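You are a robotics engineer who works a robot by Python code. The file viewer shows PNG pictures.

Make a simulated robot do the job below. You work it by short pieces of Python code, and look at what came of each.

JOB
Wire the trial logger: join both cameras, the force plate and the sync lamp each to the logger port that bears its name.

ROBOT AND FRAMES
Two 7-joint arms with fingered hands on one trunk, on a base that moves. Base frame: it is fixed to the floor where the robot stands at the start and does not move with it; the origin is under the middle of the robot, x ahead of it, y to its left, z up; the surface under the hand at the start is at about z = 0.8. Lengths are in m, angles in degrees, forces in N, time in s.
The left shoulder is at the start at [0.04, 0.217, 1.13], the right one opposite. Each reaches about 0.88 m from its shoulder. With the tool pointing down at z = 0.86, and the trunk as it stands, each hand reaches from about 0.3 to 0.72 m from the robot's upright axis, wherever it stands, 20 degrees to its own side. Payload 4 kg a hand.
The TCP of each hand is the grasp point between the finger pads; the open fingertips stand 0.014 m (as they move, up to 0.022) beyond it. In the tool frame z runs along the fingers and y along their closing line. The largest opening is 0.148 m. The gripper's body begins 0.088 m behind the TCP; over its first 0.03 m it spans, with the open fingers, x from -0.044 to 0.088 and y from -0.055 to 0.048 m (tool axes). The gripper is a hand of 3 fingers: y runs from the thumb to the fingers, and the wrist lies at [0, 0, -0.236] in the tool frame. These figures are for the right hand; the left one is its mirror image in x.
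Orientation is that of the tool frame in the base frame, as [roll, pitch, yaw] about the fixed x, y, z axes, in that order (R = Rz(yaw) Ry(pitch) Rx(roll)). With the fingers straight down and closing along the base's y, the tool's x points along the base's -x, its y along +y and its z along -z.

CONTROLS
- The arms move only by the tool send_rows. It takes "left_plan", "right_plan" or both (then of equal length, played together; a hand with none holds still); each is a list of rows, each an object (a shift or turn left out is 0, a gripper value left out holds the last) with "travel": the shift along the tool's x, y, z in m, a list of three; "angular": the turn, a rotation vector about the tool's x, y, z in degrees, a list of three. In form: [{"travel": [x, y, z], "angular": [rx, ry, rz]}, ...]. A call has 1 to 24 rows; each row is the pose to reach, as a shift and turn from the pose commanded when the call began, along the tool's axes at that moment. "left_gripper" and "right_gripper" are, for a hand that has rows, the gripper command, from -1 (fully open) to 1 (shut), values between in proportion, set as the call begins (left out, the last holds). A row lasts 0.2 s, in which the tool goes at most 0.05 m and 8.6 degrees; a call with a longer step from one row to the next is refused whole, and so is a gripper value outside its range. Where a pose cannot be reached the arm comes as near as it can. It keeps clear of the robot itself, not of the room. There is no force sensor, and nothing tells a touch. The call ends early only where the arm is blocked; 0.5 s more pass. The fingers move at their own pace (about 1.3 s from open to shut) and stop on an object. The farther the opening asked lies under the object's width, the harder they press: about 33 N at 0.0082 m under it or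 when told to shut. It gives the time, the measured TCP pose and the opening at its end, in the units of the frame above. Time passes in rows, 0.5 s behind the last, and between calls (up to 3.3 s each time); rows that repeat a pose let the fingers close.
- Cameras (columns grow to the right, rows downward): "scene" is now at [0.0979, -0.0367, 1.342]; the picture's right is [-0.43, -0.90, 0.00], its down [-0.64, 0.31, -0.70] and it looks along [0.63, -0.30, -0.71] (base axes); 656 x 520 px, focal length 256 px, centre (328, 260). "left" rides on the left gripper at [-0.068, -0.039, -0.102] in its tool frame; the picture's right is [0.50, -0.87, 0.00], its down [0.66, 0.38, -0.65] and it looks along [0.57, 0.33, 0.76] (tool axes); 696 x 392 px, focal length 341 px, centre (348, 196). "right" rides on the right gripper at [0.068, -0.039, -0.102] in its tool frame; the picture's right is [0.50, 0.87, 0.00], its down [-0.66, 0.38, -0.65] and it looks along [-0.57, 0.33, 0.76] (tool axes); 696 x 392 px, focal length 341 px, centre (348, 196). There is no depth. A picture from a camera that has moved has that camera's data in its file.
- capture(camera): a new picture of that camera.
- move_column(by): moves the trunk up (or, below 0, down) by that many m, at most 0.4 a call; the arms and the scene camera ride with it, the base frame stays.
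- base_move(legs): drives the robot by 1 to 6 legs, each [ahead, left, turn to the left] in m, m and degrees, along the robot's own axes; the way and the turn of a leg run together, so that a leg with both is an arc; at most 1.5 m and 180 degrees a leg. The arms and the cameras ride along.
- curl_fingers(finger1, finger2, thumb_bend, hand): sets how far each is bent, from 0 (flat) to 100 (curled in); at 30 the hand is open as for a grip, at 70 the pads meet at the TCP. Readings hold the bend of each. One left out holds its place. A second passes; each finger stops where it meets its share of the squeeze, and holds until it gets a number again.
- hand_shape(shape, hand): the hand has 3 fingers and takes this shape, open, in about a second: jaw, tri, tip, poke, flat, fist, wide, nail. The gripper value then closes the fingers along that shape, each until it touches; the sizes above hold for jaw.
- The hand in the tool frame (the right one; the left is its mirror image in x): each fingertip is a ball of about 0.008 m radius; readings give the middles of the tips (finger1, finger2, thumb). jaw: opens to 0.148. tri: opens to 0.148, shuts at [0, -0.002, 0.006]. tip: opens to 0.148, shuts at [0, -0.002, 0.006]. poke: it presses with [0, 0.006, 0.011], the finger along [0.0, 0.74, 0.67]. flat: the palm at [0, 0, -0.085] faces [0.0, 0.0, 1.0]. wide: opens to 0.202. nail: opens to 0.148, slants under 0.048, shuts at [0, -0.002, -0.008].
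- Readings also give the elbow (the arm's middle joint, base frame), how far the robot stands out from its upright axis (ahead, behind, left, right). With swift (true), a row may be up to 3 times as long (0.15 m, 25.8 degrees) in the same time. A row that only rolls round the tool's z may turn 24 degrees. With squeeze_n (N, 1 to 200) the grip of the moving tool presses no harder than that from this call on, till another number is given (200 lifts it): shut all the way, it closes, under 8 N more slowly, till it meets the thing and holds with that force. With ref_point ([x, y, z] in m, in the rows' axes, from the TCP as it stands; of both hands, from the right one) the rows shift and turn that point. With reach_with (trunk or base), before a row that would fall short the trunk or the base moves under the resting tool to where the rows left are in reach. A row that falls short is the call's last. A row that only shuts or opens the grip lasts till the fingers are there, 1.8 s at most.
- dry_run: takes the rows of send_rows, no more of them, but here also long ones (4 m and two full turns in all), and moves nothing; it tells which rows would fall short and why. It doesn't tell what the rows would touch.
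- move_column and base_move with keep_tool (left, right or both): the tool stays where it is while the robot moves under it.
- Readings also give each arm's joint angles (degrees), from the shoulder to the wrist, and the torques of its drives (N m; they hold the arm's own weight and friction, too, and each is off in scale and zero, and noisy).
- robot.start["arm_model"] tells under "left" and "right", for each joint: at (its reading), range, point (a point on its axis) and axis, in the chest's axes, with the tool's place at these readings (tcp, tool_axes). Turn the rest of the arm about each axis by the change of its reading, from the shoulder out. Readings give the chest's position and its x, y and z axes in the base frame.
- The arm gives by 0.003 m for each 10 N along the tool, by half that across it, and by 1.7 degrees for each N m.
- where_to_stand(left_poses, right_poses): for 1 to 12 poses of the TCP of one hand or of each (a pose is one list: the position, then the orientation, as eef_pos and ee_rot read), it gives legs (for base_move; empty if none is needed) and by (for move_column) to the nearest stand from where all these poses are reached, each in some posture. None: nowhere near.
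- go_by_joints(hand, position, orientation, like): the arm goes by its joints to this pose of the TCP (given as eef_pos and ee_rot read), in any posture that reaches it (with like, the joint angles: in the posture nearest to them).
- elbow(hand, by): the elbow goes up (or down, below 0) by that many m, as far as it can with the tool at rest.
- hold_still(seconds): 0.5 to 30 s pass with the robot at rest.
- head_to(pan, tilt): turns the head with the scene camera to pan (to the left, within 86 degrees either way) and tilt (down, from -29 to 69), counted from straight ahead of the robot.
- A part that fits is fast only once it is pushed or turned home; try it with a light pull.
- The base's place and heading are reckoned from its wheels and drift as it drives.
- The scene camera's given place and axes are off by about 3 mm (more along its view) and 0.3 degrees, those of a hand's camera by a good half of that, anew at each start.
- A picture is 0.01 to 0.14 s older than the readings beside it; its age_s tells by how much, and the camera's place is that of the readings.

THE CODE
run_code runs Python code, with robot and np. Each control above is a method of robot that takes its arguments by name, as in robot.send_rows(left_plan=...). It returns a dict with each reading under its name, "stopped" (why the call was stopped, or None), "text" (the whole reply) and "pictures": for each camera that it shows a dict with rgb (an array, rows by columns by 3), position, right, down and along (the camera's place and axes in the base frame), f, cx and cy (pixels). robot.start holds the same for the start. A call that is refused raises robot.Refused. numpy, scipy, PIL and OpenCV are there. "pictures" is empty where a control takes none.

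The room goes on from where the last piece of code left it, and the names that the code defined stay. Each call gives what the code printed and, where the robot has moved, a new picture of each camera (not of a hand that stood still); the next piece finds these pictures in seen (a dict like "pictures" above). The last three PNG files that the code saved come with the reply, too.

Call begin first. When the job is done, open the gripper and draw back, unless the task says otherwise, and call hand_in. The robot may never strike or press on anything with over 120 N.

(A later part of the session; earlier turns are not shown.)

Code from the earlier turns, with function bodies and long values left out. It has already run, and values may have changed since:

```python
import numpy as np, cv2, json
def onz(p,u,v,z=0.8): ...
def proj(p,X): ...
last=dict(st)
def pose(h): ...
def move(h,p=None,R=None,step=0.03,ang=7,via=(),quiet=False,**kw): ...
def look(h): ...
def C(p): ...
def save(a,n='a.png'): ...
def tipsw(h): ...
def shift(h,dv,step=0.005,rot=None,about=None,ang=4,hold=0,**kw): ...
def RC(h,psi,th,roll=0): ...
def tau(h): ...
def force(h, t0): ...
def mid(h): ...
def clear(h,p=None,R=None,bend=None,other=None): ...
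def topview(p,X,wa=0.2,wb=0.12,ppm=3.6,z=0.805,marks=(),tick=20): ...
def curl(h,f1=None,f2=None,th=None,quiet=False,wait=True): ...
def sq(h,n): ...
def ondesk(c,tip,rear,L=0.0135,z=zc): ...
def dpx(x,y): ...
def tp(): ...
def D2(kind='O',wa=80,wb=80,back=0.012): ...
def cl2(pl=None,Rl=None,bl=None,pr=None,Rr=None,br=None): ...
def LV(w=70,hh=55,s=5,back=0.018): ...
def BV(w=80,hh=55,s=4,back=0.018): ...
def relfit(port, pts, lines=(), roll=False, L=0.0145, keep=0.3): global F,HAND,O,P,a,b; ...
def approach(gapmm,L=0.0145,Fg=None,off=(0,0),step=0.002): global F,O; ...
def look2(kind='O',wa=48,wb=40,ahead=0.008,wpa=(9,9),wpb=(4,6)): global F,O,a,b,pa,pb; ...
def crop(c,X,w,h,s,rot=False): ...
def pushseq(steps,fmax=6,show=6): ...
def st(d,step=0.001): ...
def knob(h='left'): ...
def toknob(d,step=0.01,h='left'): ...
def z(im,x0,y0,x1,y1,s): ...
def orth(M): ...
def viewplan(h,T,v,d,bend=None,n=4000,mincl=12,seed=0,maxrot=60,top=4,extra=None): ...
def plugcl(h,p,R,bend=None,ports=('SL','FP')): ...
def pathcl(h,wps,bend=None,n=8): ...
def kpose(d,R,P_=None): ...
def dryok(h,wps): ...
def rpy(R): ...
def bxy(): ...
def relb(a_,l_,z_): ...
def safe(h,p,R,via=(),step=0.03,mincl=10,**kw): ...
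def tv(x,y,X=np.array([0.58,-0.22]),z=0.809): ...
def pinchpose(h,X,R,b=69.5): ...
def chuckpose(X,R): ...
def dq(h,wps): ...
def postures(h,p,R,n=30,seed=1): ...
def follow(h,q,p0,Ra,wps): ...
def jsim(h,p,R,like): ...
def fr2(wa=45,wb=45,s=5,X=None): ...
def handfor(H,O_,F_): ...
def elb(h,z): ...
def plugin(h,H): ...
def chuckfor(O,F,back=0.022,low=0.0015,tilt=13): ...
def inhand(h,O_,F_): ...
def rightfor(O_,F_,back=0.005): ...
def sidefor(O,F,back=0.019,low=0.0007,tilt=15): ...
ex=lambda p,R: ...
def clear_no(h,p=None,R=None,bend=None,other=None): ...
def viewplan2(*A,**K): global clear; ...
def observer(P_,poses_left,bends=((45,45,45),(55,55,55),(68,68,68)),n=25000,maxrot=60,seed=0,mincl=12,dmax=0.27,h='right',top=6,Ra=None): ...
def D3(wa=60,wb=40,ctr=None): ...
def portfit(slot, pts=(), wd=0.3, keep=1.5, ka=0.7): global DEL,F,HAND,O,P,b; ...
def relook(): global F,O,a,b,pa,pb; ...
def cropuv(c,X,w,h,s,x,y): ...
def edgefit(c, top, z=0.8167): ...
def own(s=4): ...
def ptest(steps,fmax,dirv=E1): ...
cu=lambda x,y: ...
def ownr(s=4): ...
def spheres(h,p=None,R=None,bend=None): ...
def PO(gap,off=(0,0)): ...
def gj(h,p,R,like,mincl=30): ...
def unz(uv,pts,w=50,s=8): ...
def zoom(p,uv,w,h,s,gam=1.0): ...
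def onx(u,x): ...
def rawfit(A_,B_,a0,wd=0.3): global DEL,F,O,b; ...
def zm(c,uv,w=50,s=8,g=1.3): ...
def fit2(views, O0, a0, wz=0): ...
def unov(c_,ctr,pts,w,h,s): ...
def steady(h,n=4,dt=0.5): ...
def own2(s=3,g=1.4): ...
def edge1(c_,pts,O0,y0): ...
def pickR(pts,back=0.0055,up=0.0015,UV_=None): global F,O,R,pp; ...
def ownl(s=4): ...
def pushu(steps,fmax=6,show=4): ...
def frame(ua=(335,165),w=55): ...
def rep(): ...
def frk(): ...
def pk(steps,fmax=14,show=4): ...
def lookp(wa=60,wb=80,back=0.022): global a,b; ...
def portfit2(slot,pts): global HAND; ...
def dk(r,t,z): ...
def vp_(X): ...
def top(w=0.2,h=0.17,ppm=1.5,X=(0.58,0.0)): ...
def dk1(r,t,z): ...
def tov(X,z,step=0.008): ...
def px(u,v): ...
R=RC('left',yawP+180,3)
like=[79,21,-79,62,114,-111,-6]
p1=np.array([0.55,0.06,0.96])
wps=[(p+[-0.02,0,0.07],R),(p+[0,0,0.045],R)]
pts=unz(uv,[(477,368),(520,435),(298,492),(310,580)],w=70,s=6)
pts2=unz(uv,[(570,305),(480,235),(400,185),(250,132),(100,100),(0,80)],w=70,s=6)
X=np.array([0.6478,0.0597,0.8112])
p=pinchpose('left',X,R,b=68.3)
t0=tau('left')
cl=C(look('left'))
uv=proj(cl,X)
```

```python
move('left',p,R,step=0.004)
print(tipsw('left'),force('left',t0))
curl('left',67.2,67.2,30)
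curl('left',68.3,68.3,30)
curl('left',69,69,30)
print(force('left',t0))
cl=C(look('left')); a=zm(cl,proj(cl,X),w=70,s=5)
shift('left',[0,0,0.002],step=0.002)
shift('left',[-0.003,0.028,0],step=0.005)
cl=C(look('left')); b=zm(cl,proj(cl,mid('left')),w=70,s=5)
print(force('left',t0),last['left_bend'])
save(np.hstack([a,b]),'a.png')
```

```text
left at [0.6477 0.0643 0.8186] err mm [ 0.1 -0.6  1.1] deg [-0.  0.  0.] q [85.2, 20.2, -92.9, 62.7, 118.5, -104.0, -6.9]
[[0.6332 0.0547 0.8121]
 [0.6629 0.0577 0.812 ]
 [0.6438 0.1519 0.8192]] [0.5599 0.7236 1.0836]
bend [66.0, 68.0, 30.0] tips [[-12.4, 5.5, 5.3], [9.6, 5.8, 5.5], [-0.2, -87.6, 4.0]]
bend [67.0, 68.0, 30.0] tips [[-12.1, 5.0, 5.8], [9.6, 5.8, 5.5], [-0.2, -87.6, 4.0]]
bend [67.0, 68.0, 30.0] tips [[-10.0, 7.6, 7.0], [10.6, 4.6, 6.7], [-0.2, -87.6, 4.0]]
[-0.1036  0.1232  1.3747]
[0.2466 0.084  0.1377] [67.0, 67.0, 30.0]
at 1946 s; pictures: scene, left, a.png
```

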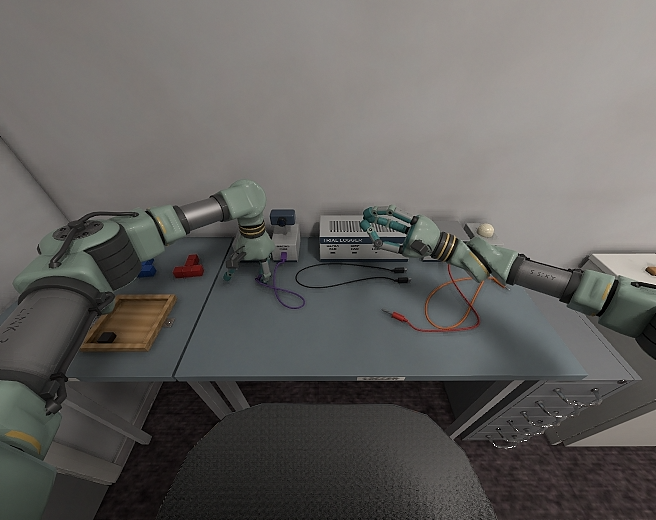

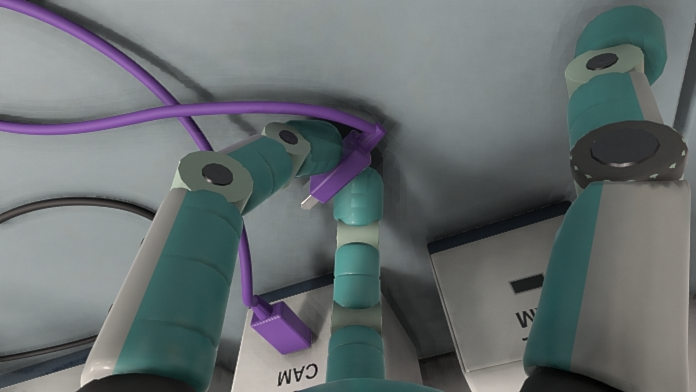

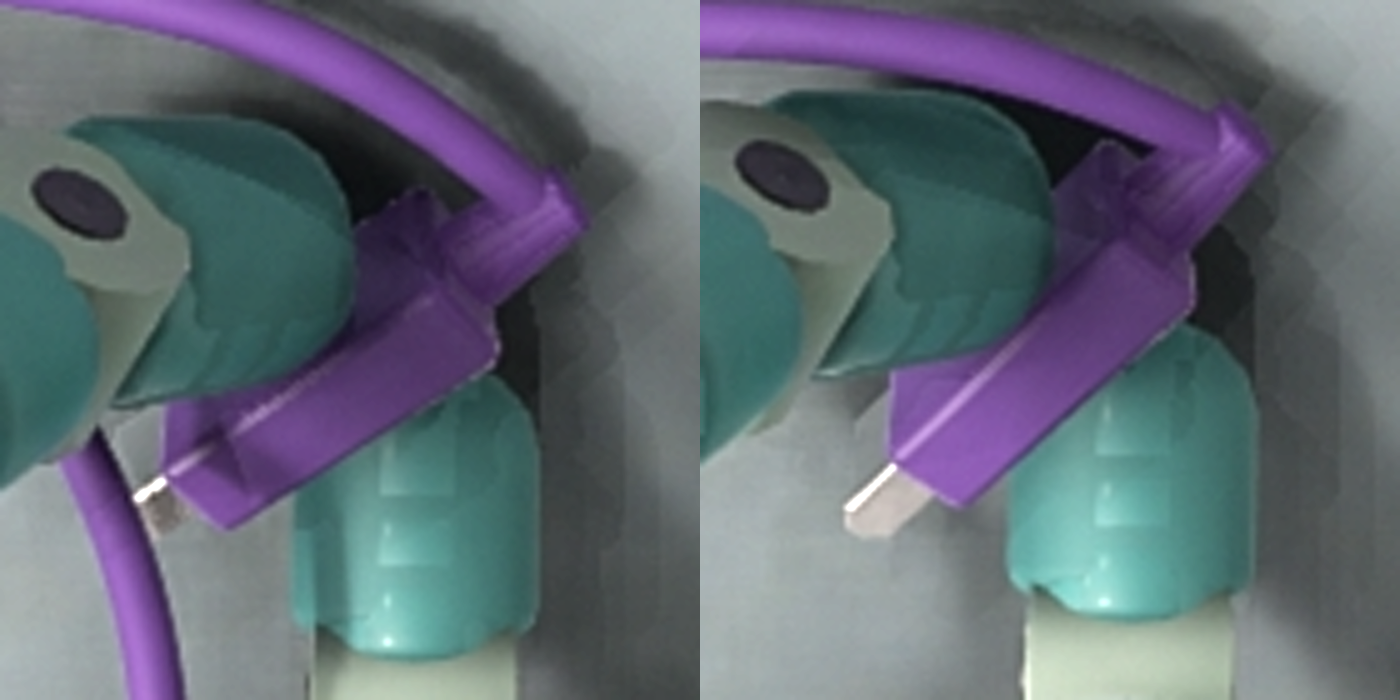

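```python
ims=[]
def snap(h='left',w=70,s=4):
    c=C(look(h)); return zm(c,proj(c,mid(h)),w=w,s=s)
shift('left',[-0.02,0,0.012],step=0.005); ims.append(snap())
shift('left',[-0.025,-0.02,0.014],step=0.006); ims.append(snap())
shift('left',[-0.015,-0.04,0.004],step=0.008); ims.append(snap())
print(mid('left'),force('left',t0),last['left_bend'])
save(np.hstack(ims),'a.png')
save(top(),'b.png')
```

```text
[0.5859 0.0262 0.8433] [0.2252 0.408  0.8668] [67.0, 68.0, 30.0]
at 1953 s; pictures: scene, left, a.png, b.png
```

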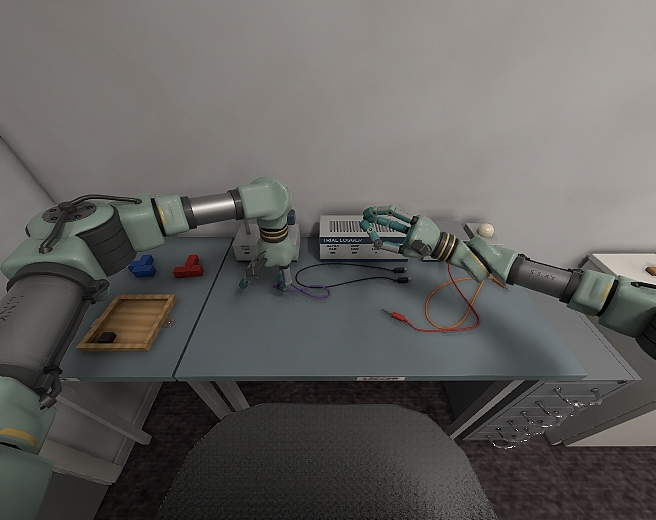

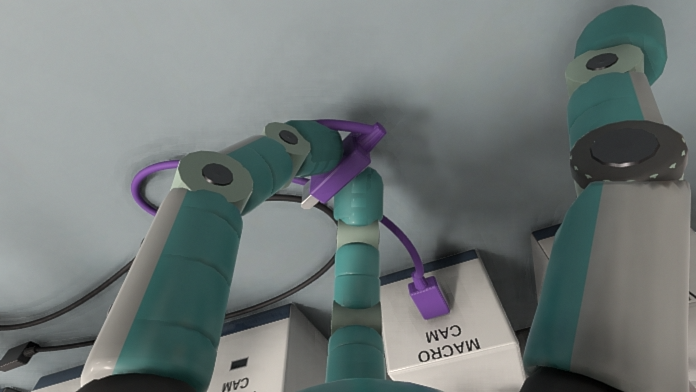

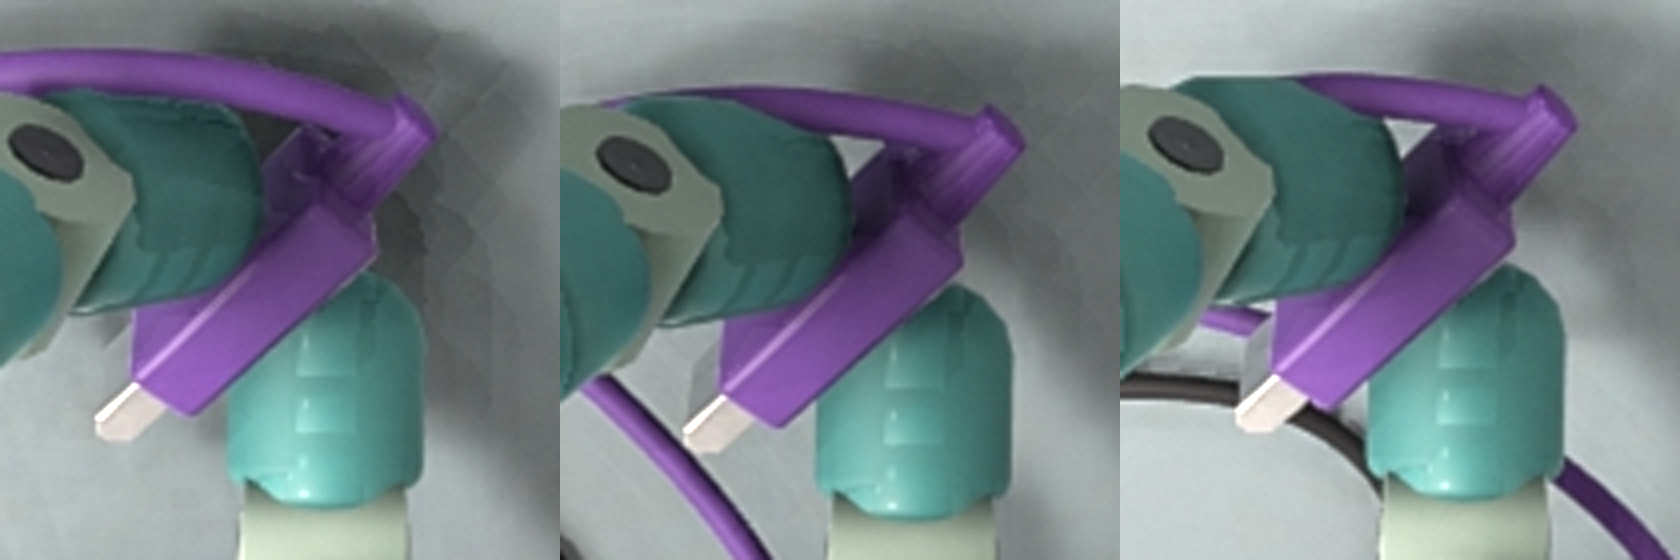

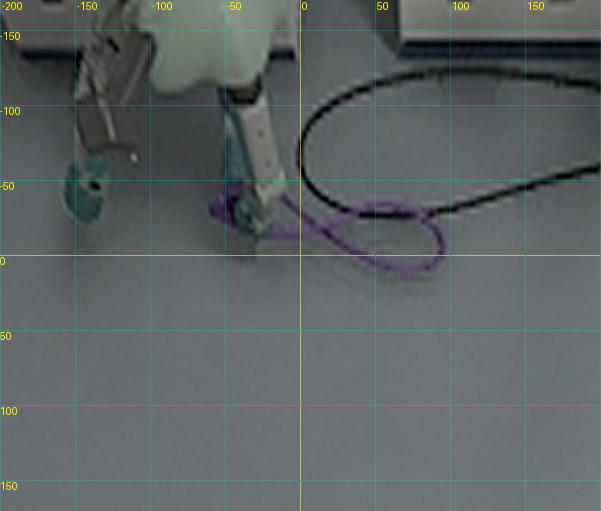

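```python
def goX(h,X,psi,th,b=67.5,step=0.01,ang=5):
    R_=RC(h,psi,th); p_=pinchpose(h,np.array(X,float),R_,b=b)
    return p_,R_
wps=[goX('left',(0.575,0.0,0.85),70,3),goX('left',(0.565,-0.04,0.85),40,3),goX('left',(0.555,-0.08,0.845),10,3)]
print(dryok('left',wps),pathcl('left',wps)); print(dq('left',wps))
```

```text
True {'desk': 33, 'MC': 54, 'other': 52, 'WC': 95, 'L1': 46}
ok
at 1953 s; pictures: scene
```

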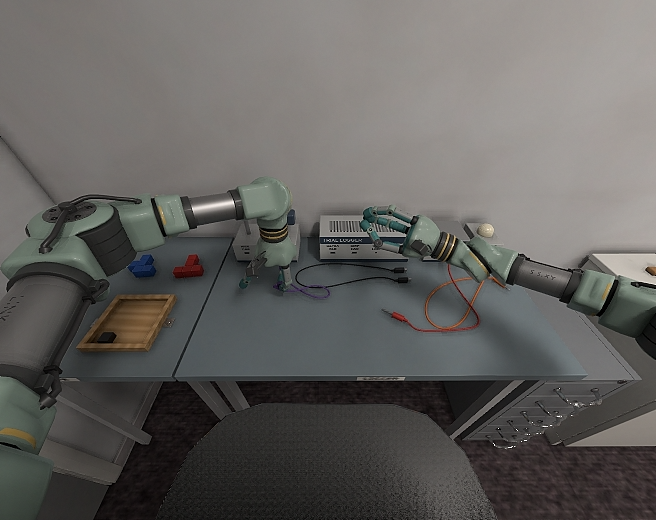

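```python
shift('right',[-0.04,-0.10,0.0],step=0.03)
ims=[];tps=[]
for w_ in wps:
    move('left',w_[0],w_[1],step=0.008,ang=4)
    ims.append(snap()); tps.append(top())
print(mid('left'),force('left',t0),last['left_bend'])
save(np.hstack(ims),'a.png')
save(np.hstack(tps),'b.png')
```

```text
left at [0.5782 0.0054 0.8568] err mm [0.7 0.  0.5] deg [ 0.2  0.  -0. ] q [88.3, 20.9, -91.6, 83.8, 121.2, -109.0, -11.8]
left at [ 0.5701 -0.0369  0.8567] err mm [ 0.2 -0.3  0.4] deg [-0.2 -0.   0.2] q [85.4, 16.4, -86.8, 83.3, 119.0, -112.3, -36.3]
left at [ 0.5616 -0.08    0.851 ] err mm [ 0.7 -0.5 -0.3] deg [-0.1 -0.3  0.1] q [81.8, 11.3, -82.2, 81.4, 115.9, -115.3, -62.6]
[ 0.5566 -0.0815  0.8438] [ 0.2805  0.3194 -0.6655] [67.0, 68.0, 30.0]
at 1962 s; pictures: scene, right, left, a.png, b.png
```

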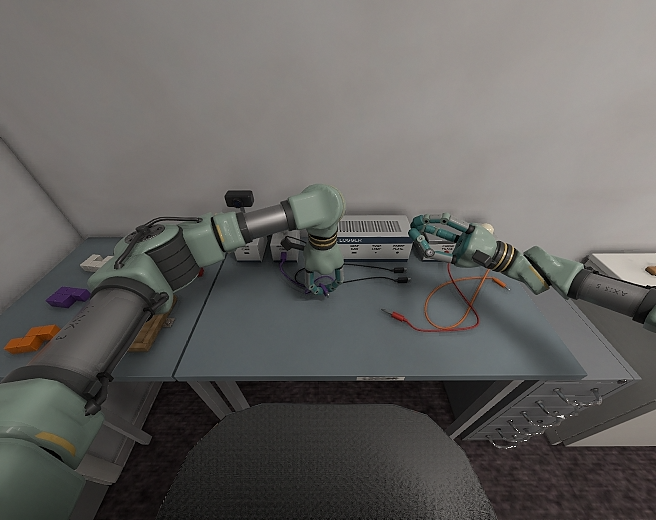

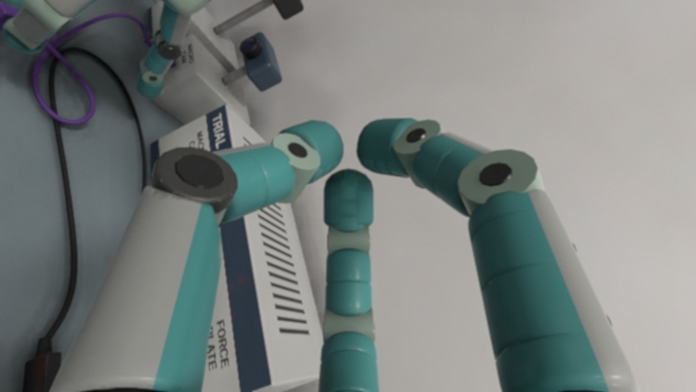

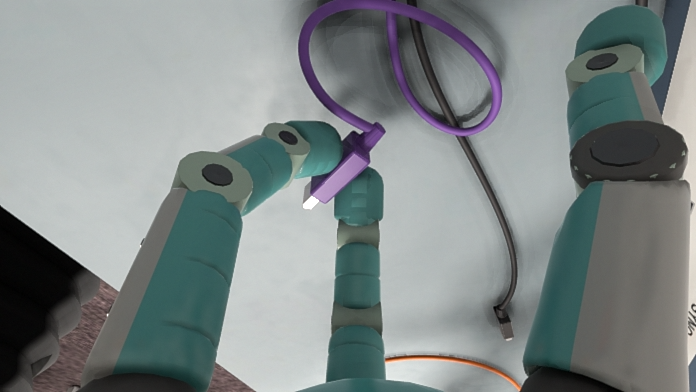

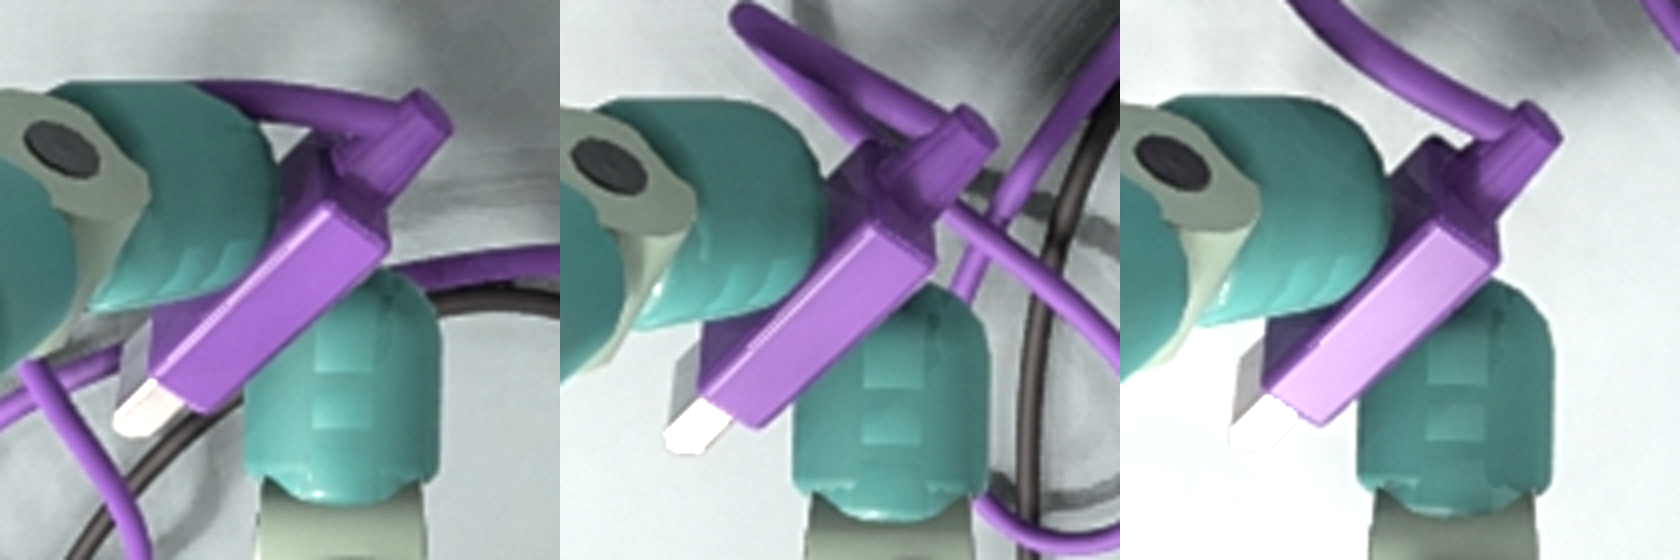

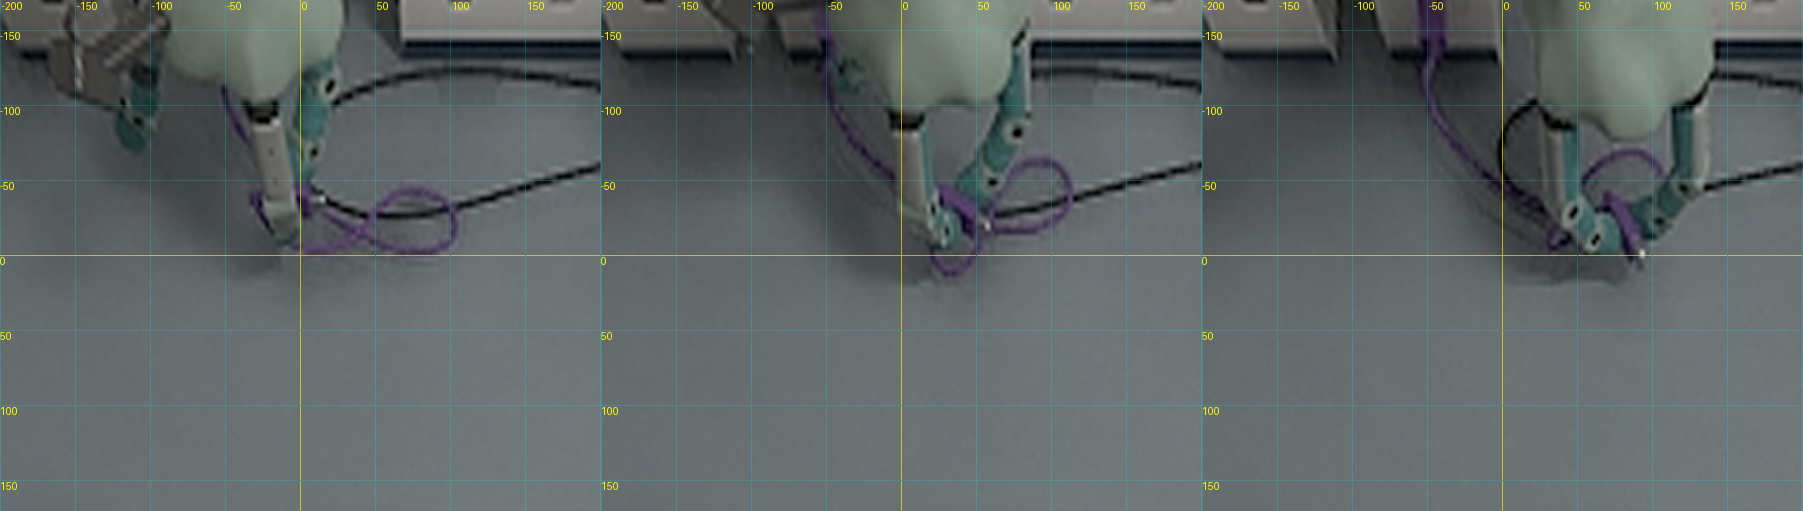

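```python
p,R_=pose('right')
from scipy.spatial.transform import Rotation as Rot
cr=C(look('right'))
# turn right hand so that its camera looks more at the lead
T=np.array([0.58,-0.05,0.86]); d=T-cr['position']; d/=np.linalg.norm(d)
aim=np.array(cr['along'])*0.93-np.array(cr['down'])*0.36; aim/=np.linalg.norm(aim)
v=np.cross(aim,d); ang_=np.arcsin(np.linalg.norm(v)); v/=np.linalg.norm(v)
Rn=Rot.from_rotvec(v*ang_*0.6).as_matrix()@R_
print(np.degrees(ang_),dryok('right',[(p,Rn)]),clear('right',p,Rn))
move('right',p,Rn)
ims=[];tps=[]
for Xn in [(0.55,-0.085,0.88),(0.54,-0.095,0.91)]:
    w_=goX('left',Xn,10,3)
    move('left',w_[0],w_[1],step=0.008,ang=4)
    ims.append(look('left')['rgb']); tps.append(look('right')['rgb']); print(force('left',t0))
save(np.vstack([np.hstack(ims),np.hstack(tps)]),'a.png')
```

```text
35.08142396720387 True {'desk': 181, 'L1': 124, 'other': 145}
right at [ 0.5607 -0.2855  1.0152] err mm [-1.   0.4  0.8] deg [ 0.4  0.1 -0.2] q [93.3, 57.8, -111.1, 84.5, -154.7, -60.8, -30.1]
left at [ 0.5555 -0.0833  0.8856] err mm [-0.4  1.2 -0.7] deg [-0.   0.3 -0.3] q [84.4, 11.0, -82.1, 82.2, 120.0, -117.3, -60.6]
[ 0.2309  0.6216 -1.3389]
left at [ 0.5457 -0.0948  0.9173] err mm [-0.2 -0.3  1. ] deg [-0.   0.2  0.2] q [88.6, 9.7, -83.0, 83.0, 124.8, -118.4, -57.0]
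[ 0.1965  0.2748 -0.5867]
at 1969 s; pictures: scene, right, left, a.png
```

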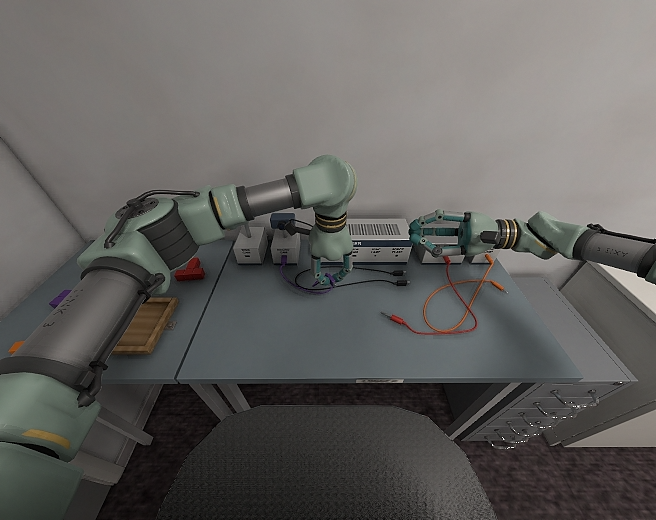

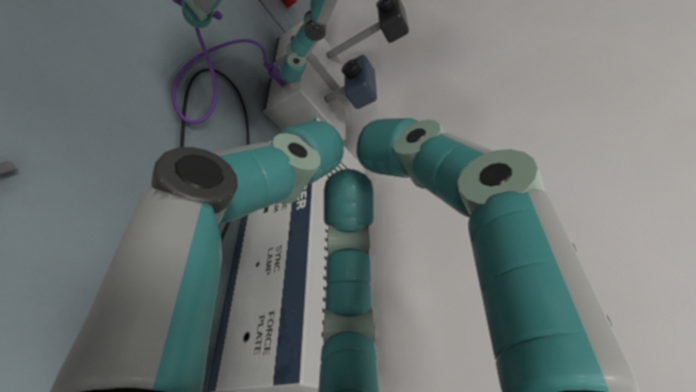

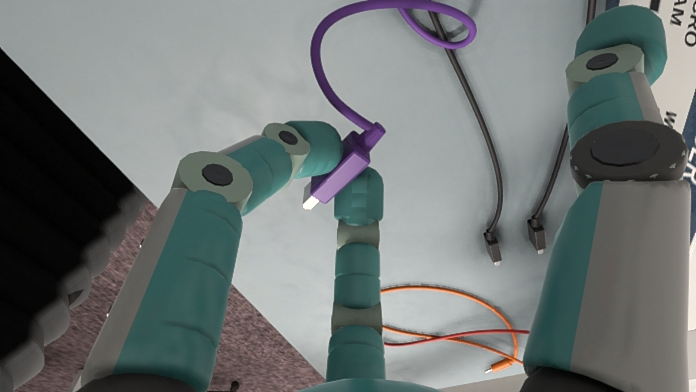

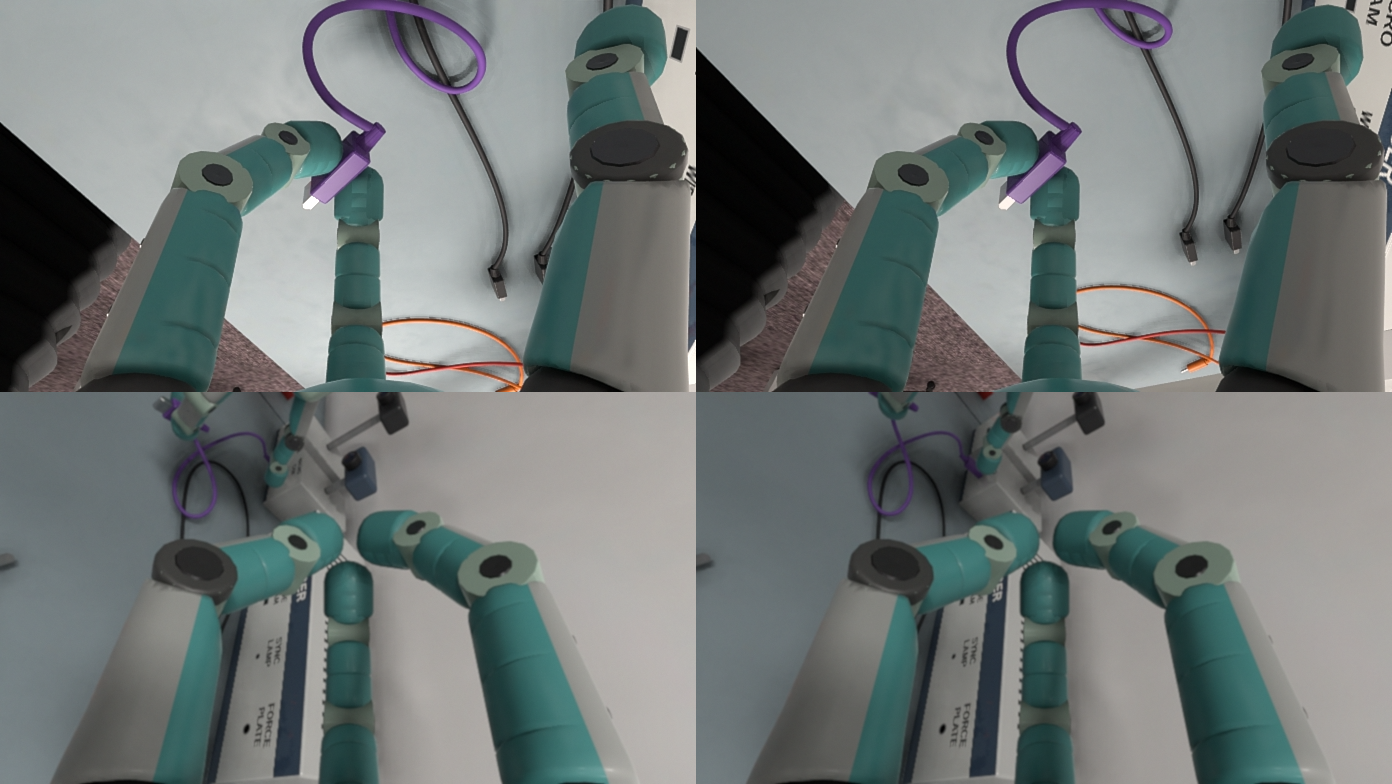

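```python
shift('right',[-0.06,-0.03,0.0],step=0.03)
ims=[];tps=[]
for Xn in [(0.51,-0.115,0.92),(0.485,-0.135,0.92)]:
    w_=goX('left',Xn,10,3)
    print(dryok('left',[w_]),clear('left',*w_))
    move('left',w_[0],w_[1],step=0.008,ang=4)
    ims.append(look('left')['rgb']); tps.append(look('right')['rgb']); print(force('left',t0))
save(np.vstack([np.hstack(ims),np.hstack(tps)]),'a.png')
save(top(),'b.png')
```

```text
True {'desk': 108, 'L1': 91, 'other': 139}
left at [ 0.5169 -0.1139  0.9264] err mm [1.  0.6 0.1] deg [-0.3 -0.1 -0.3] q [89.2, 8.5, -84.2, 88.1, 124.6, -116.7, -52.0]
[-0.2171  0.7337  1.4146]
True {'desk': 108, 'L1': 113, 'other': 119}
left at [ 0.4922 -0.1337  0.9265] err mm [1.3 0.8 0.2] deg [ 0.1 -0.3  0.1] q [90.5, 5.6, -86.1, 90.2, 125.5, -115.6, -46.8]
[0.0763 0.6477 0.0415]
at 1975 s; pictures: scene, right, left, a.png, b.png
```

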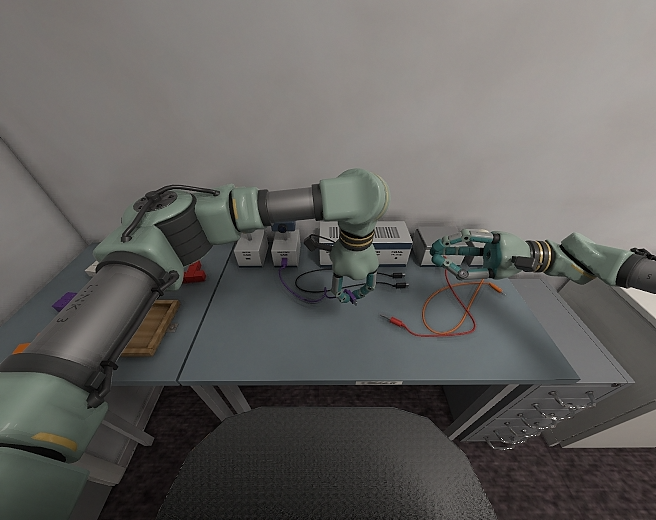

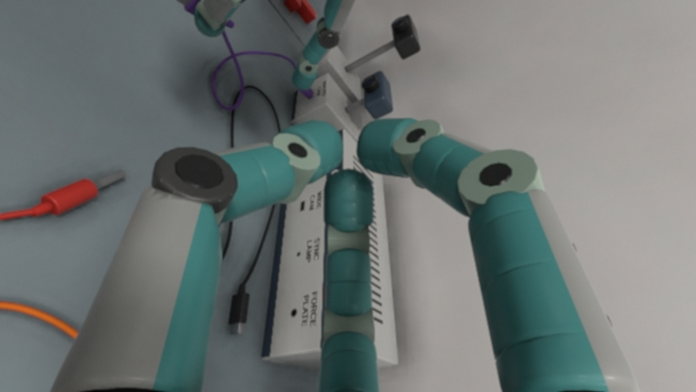

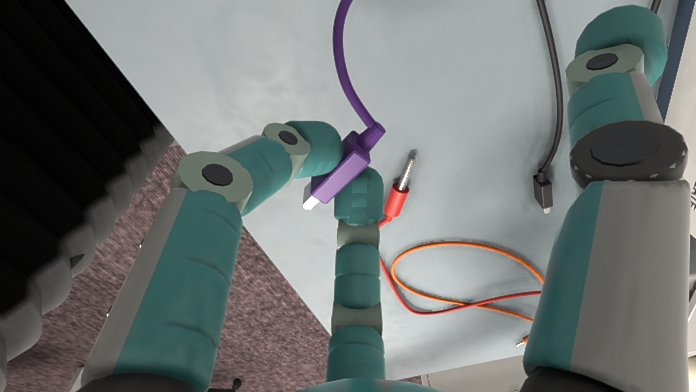

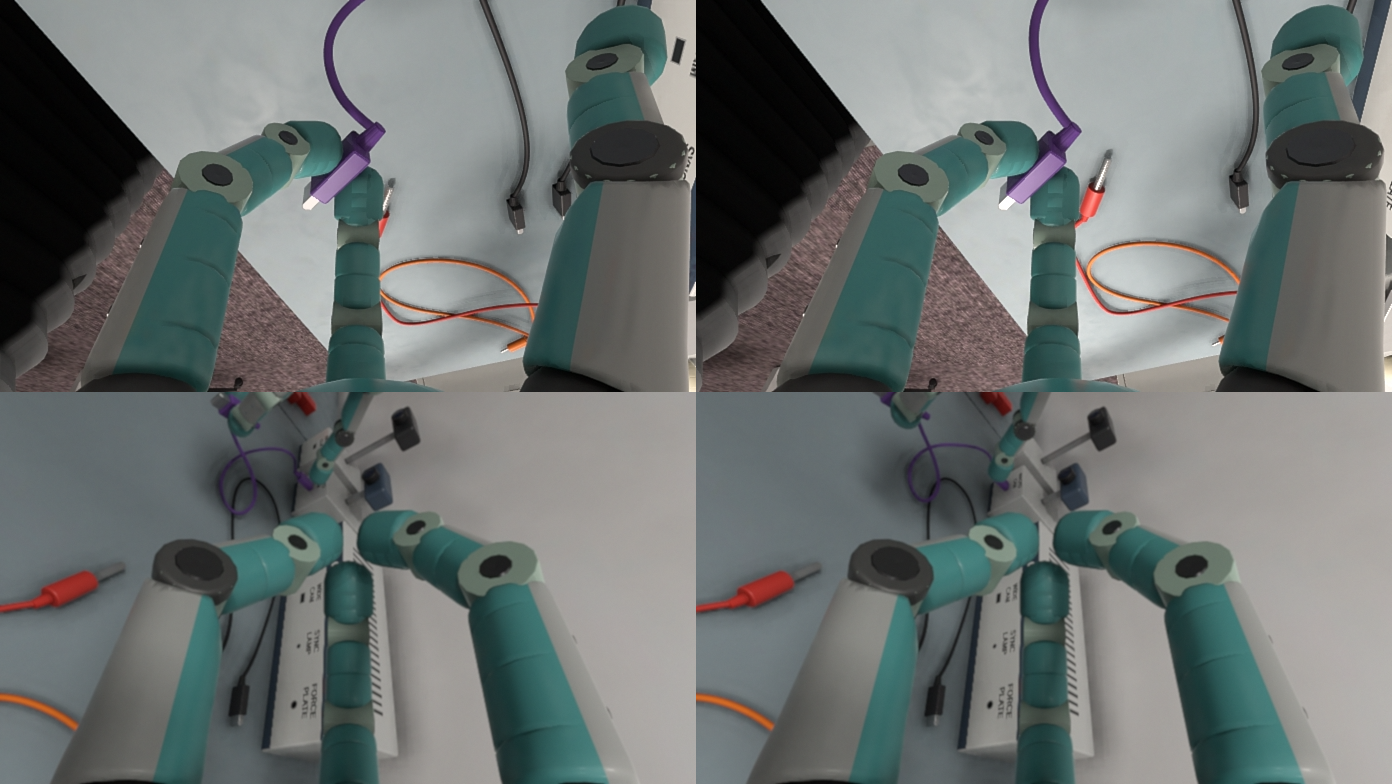

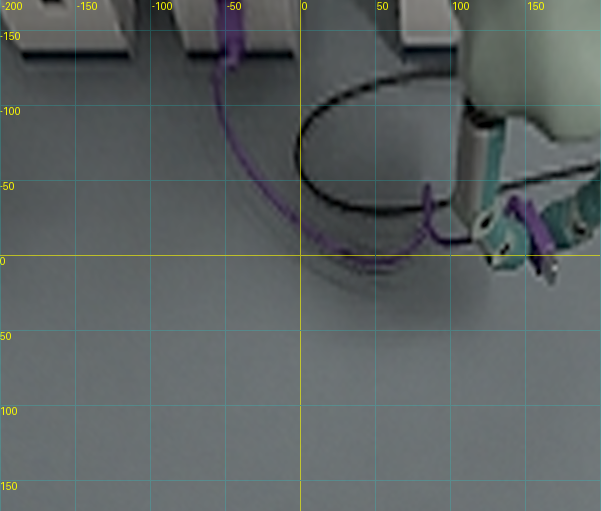

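```python
ims=[];tps=[]
for Xn,ps in [((0.51,-0.115,0.89),40),((0.53,-0.10,0.86),65),((0.535,-0.095,0.826),65)]:
    w_=goX('left',Xn,ps,3)
    print(dryok('left',[w_]),clear('left',*w_))
    move('left',w_[0],w_[1],step=0.008,ang=4)
    ims.append(look('left')['rgb'][:300,100:600]); tps.append(look('right')['rgb'][:300,0:500]); print(force('left',t0))
save(np.vstack([np.hstack(ims),np.hstack(tps)]),'a.png')
save(top(X=(0.56,-0.05)),'b.png')
```

```text
True {'desk': 78, 'L1': 108, 'other': 138}
left at [ 0.5134 -0.1118  0.8959] err mm [-1.5 -0.2 -0.4] deg [ 0.1  0.4 -0.1] q [90.7, 7.5, -92.1, 86.8, 123.3, -108.9, -25.7]
[ 0.2871  0.3136 -0.4467]
True {'desk': 48, 'MC': 123, 'other': 153}
left at [ 0.5345 -0.0948  0.8658] err mm [ 1.5  0.1 -0.5] deg [-0.2  0.   0.3] q [89.9, 8.6, -96.6, 83.0, 120.7, -103.1, -7.8]
[ 0.0324 -0.0868  0.1845]
True {'desk': 14, 'MC': 118, 'other': 149}
left at [ 0.5381 -0.0886  0.8327] err mm [0.1 1.3 0.4] deg [-0.2  0.   0.2] q [86.1, 9.0, -96.9, 81.8, 116.3, -101.0, -9.8]
[ 0.2954  0.438  -0.4314]
at 1983 s; pictures: scene, left, a.png, b.png
```

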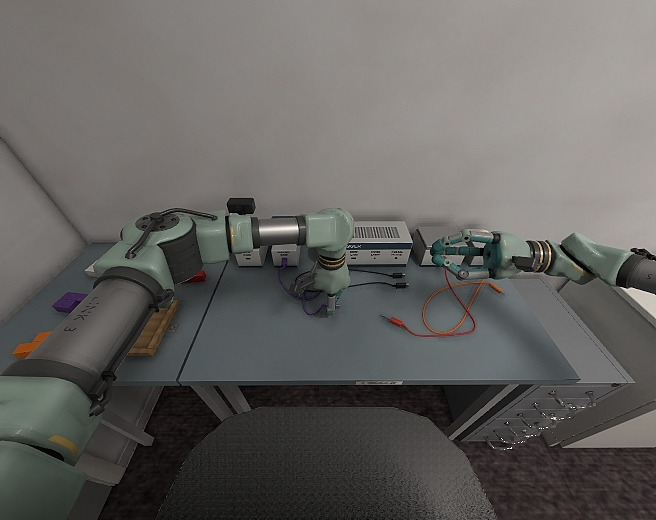

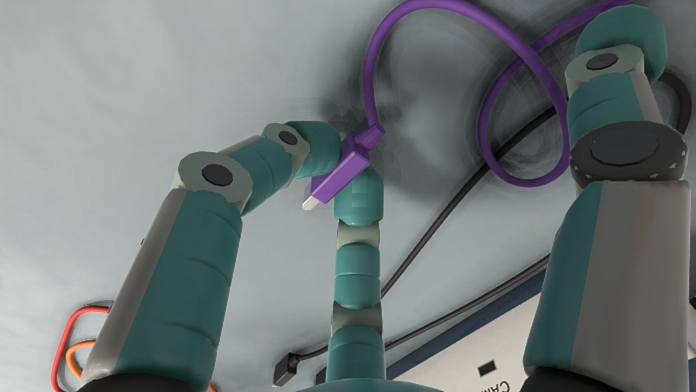

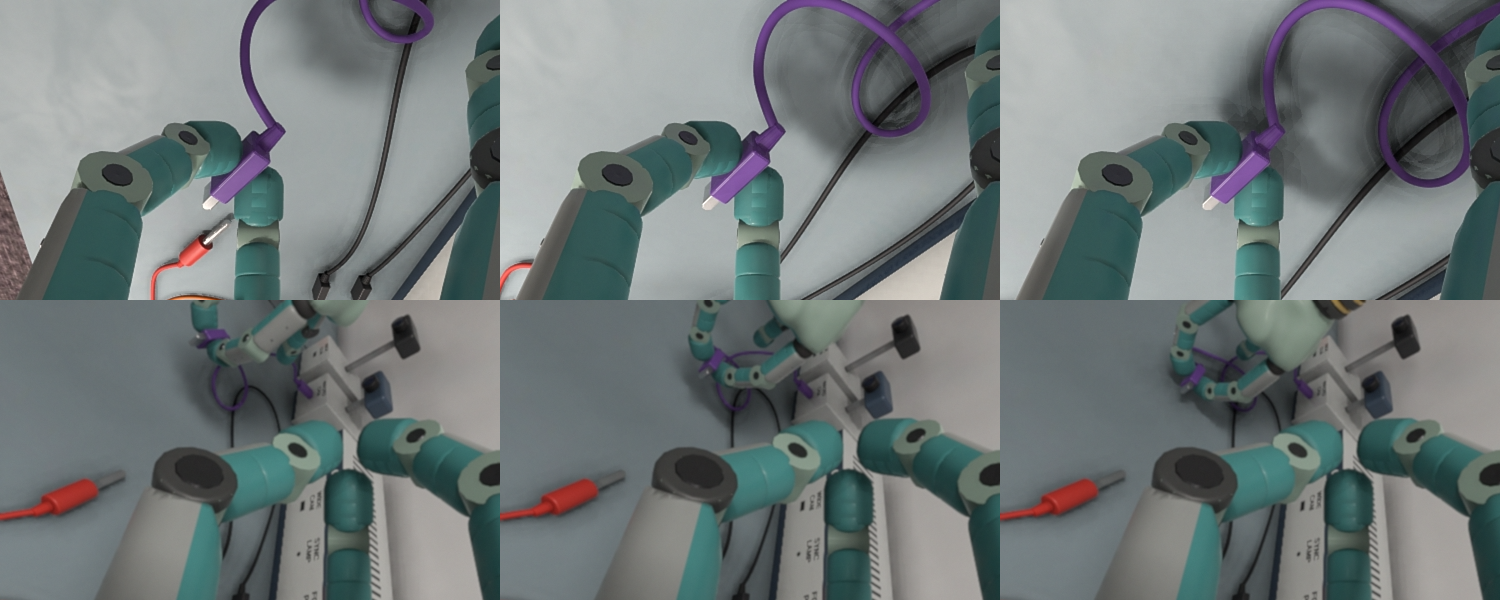

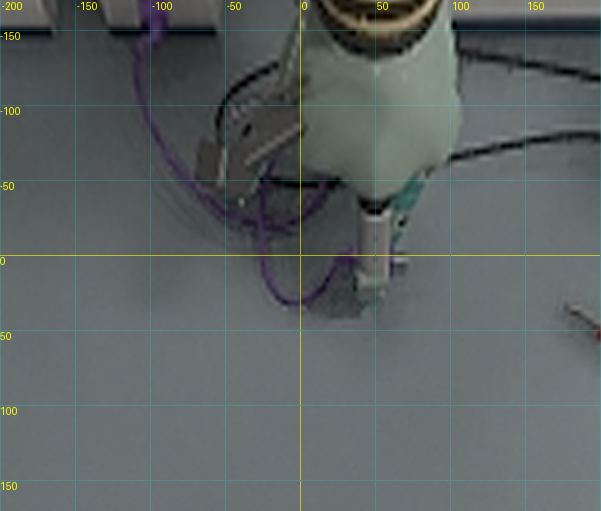

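```python
w_=goX('left',(0.535,-0.095,0.8115),65,3)
move('left',w_[0],w_[1],step=0.003)
print(force('left',t0),mid('left'))
ims=[snap()]
curl('left',66.5,66.5,30); ims.append(snap())
curl('left',64,64,30); ims.append(snap())
save(np.hstack(ims),'a.png')
```

```text
left at [ 0.537  -0.0909  0.819 ] err mm [-1.  -1.   1.2] deg [0.4 0.  0.1] q [84.6, 8.3, -97.4, 80.6, 114.7, -100.4, -10.3]
[0.0113 0.7595 1.3116] [ 0.5352 -0.0959  0.8117]
bend [67.0, 66.0, 30.0] tips [[-9.6, 8.8, 7.0], [14.0, 3.7, 8.4], [-0.2, -87.6, 4.0]]
bend [65.0, 64.0, 30.0] tips [[-12.6, 10.6, 8.0], [17.4, 7.7, 6.0], [-0.2, -87.6, 4.0]]
at 1990 s; pictures: scene, left, a.png
```

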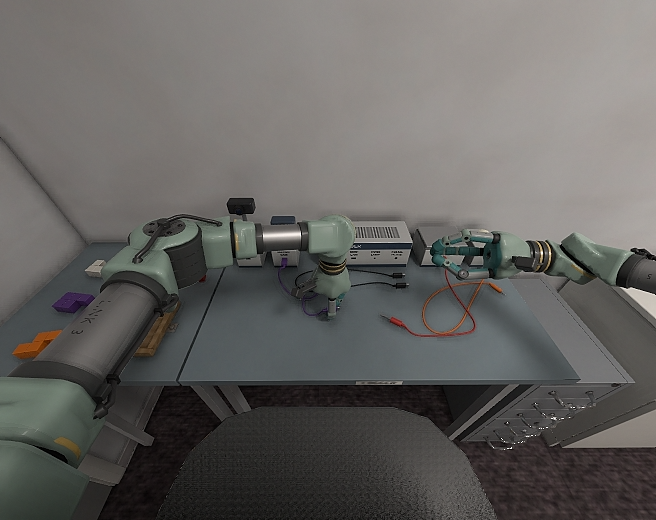

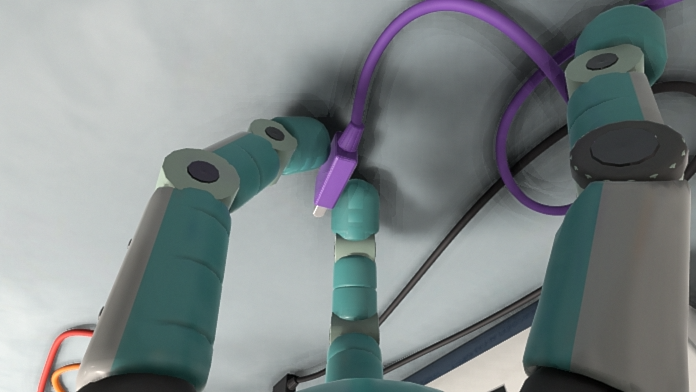

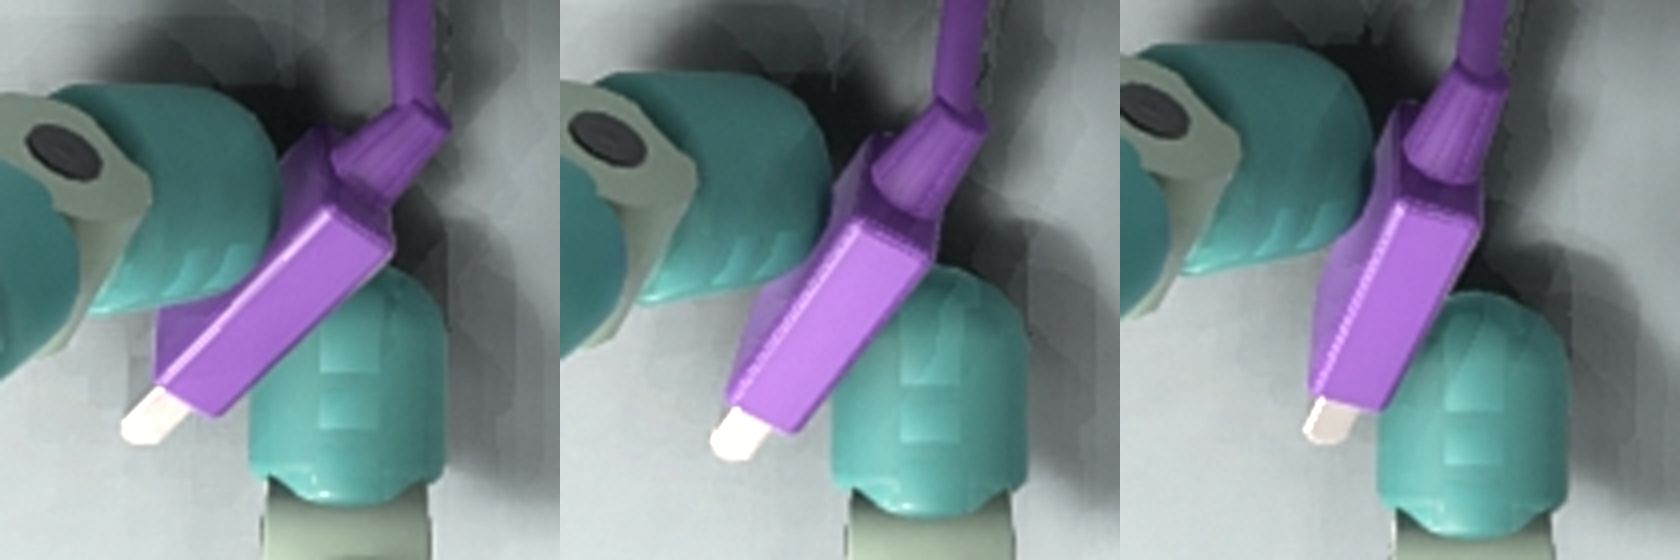

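```python
curl('left',61,61,30); ims=[snap()]
shift('left',[0,0,0.02],step=0.005); ims.append(snap())
shift('left',[0,0,0.03],step=0.01)
cl=C(look('left'))
save(np.hstack(ims),'a.png')
save(topview(cl,np.array([0.55,-0.07,0.81]),wa=0.1,wb=0.08,ppm=5,z=0.812),'b.png')
```

```text
bend [61.0, 61.0, 30.0] tips [[-21.4, 12.1, 6.3], [21.1, 11.9, 6.3], [-0.2, -87.6, 4.0]]
at 1996 s; pictures: scene, left, a.png, b.png
```

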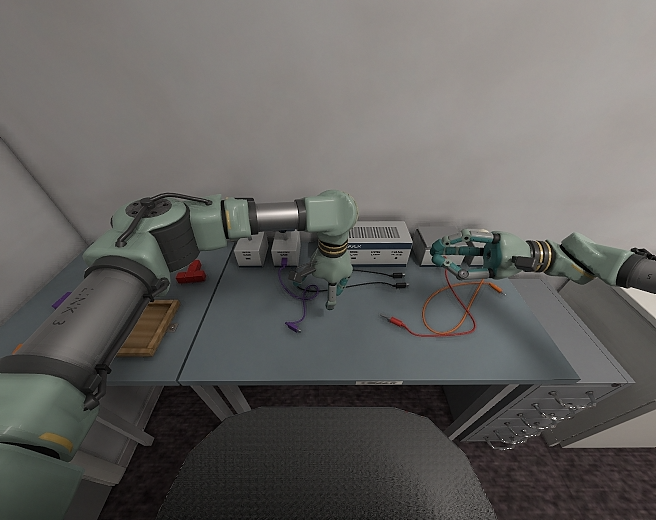

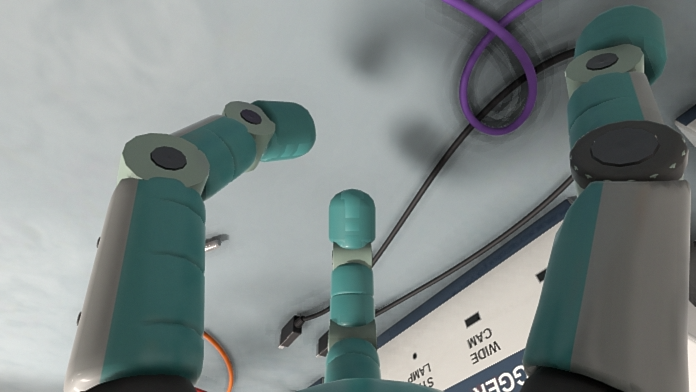

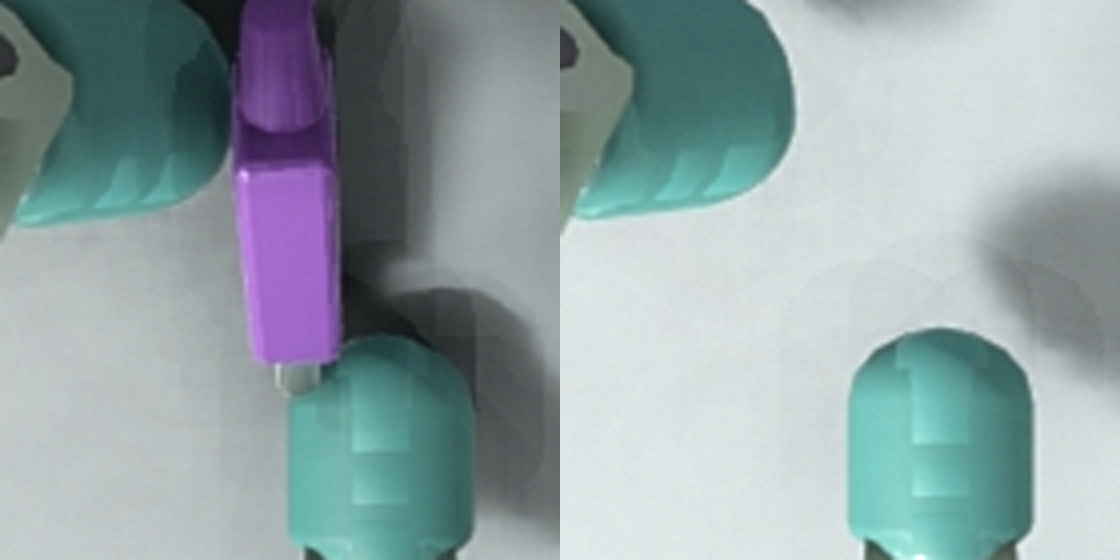

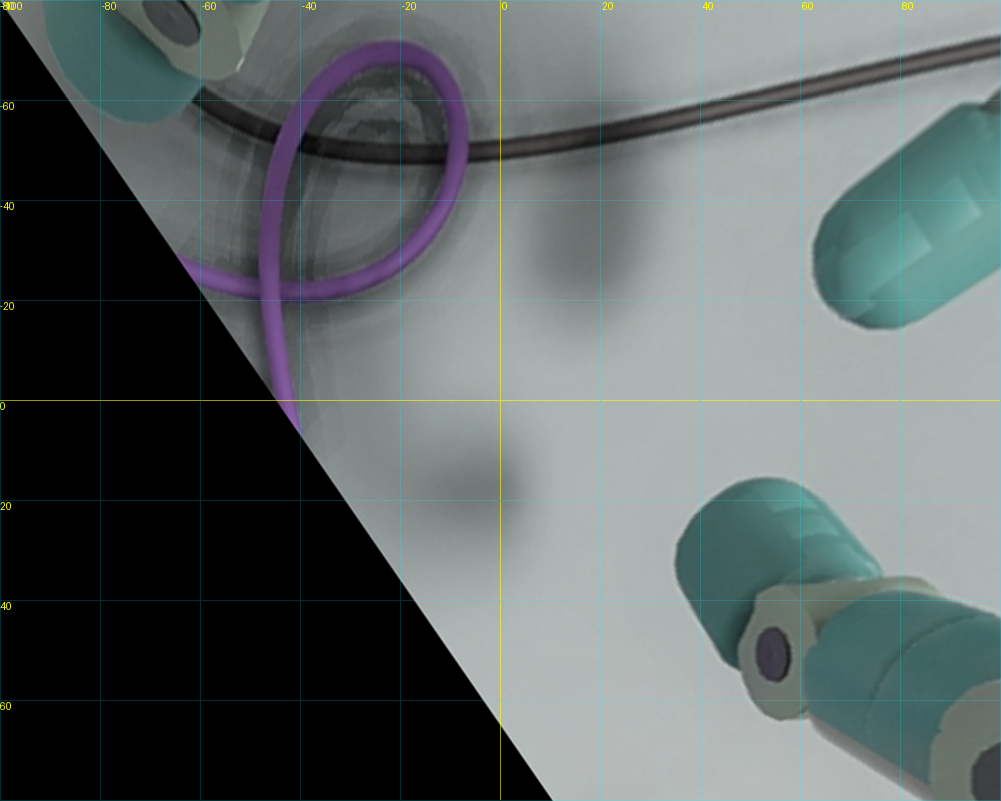

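```python
w_=goX('left',(0.47,-0.03,0.92),40,3)
print(dryok('left',[w_]),clear('left',*w_))
move('left',*w_,step=0.02)
cl=C(look('left'))
save(topview(cl,np.array([0.49,-0.02,0.81]),wa=0.1,wb=0.08,ppm=5,z=0.812),'b.png')
save(top(X=(0.54,-0.02)),'a.png')
```

```text
True {'desk': 107, 'MC': 166, 'other': 212}
left at [ 0.4743 -0.0249  0.9259] err mm [-0.6  1.7 -0.4] deg [ 0.1 -0.  -0.1] q [95.2, 21.8, -92.4, 107.8, 127.0, -109.4, -18.8]
at 1998 s; pictures: scene, left, b.png, a.png
```

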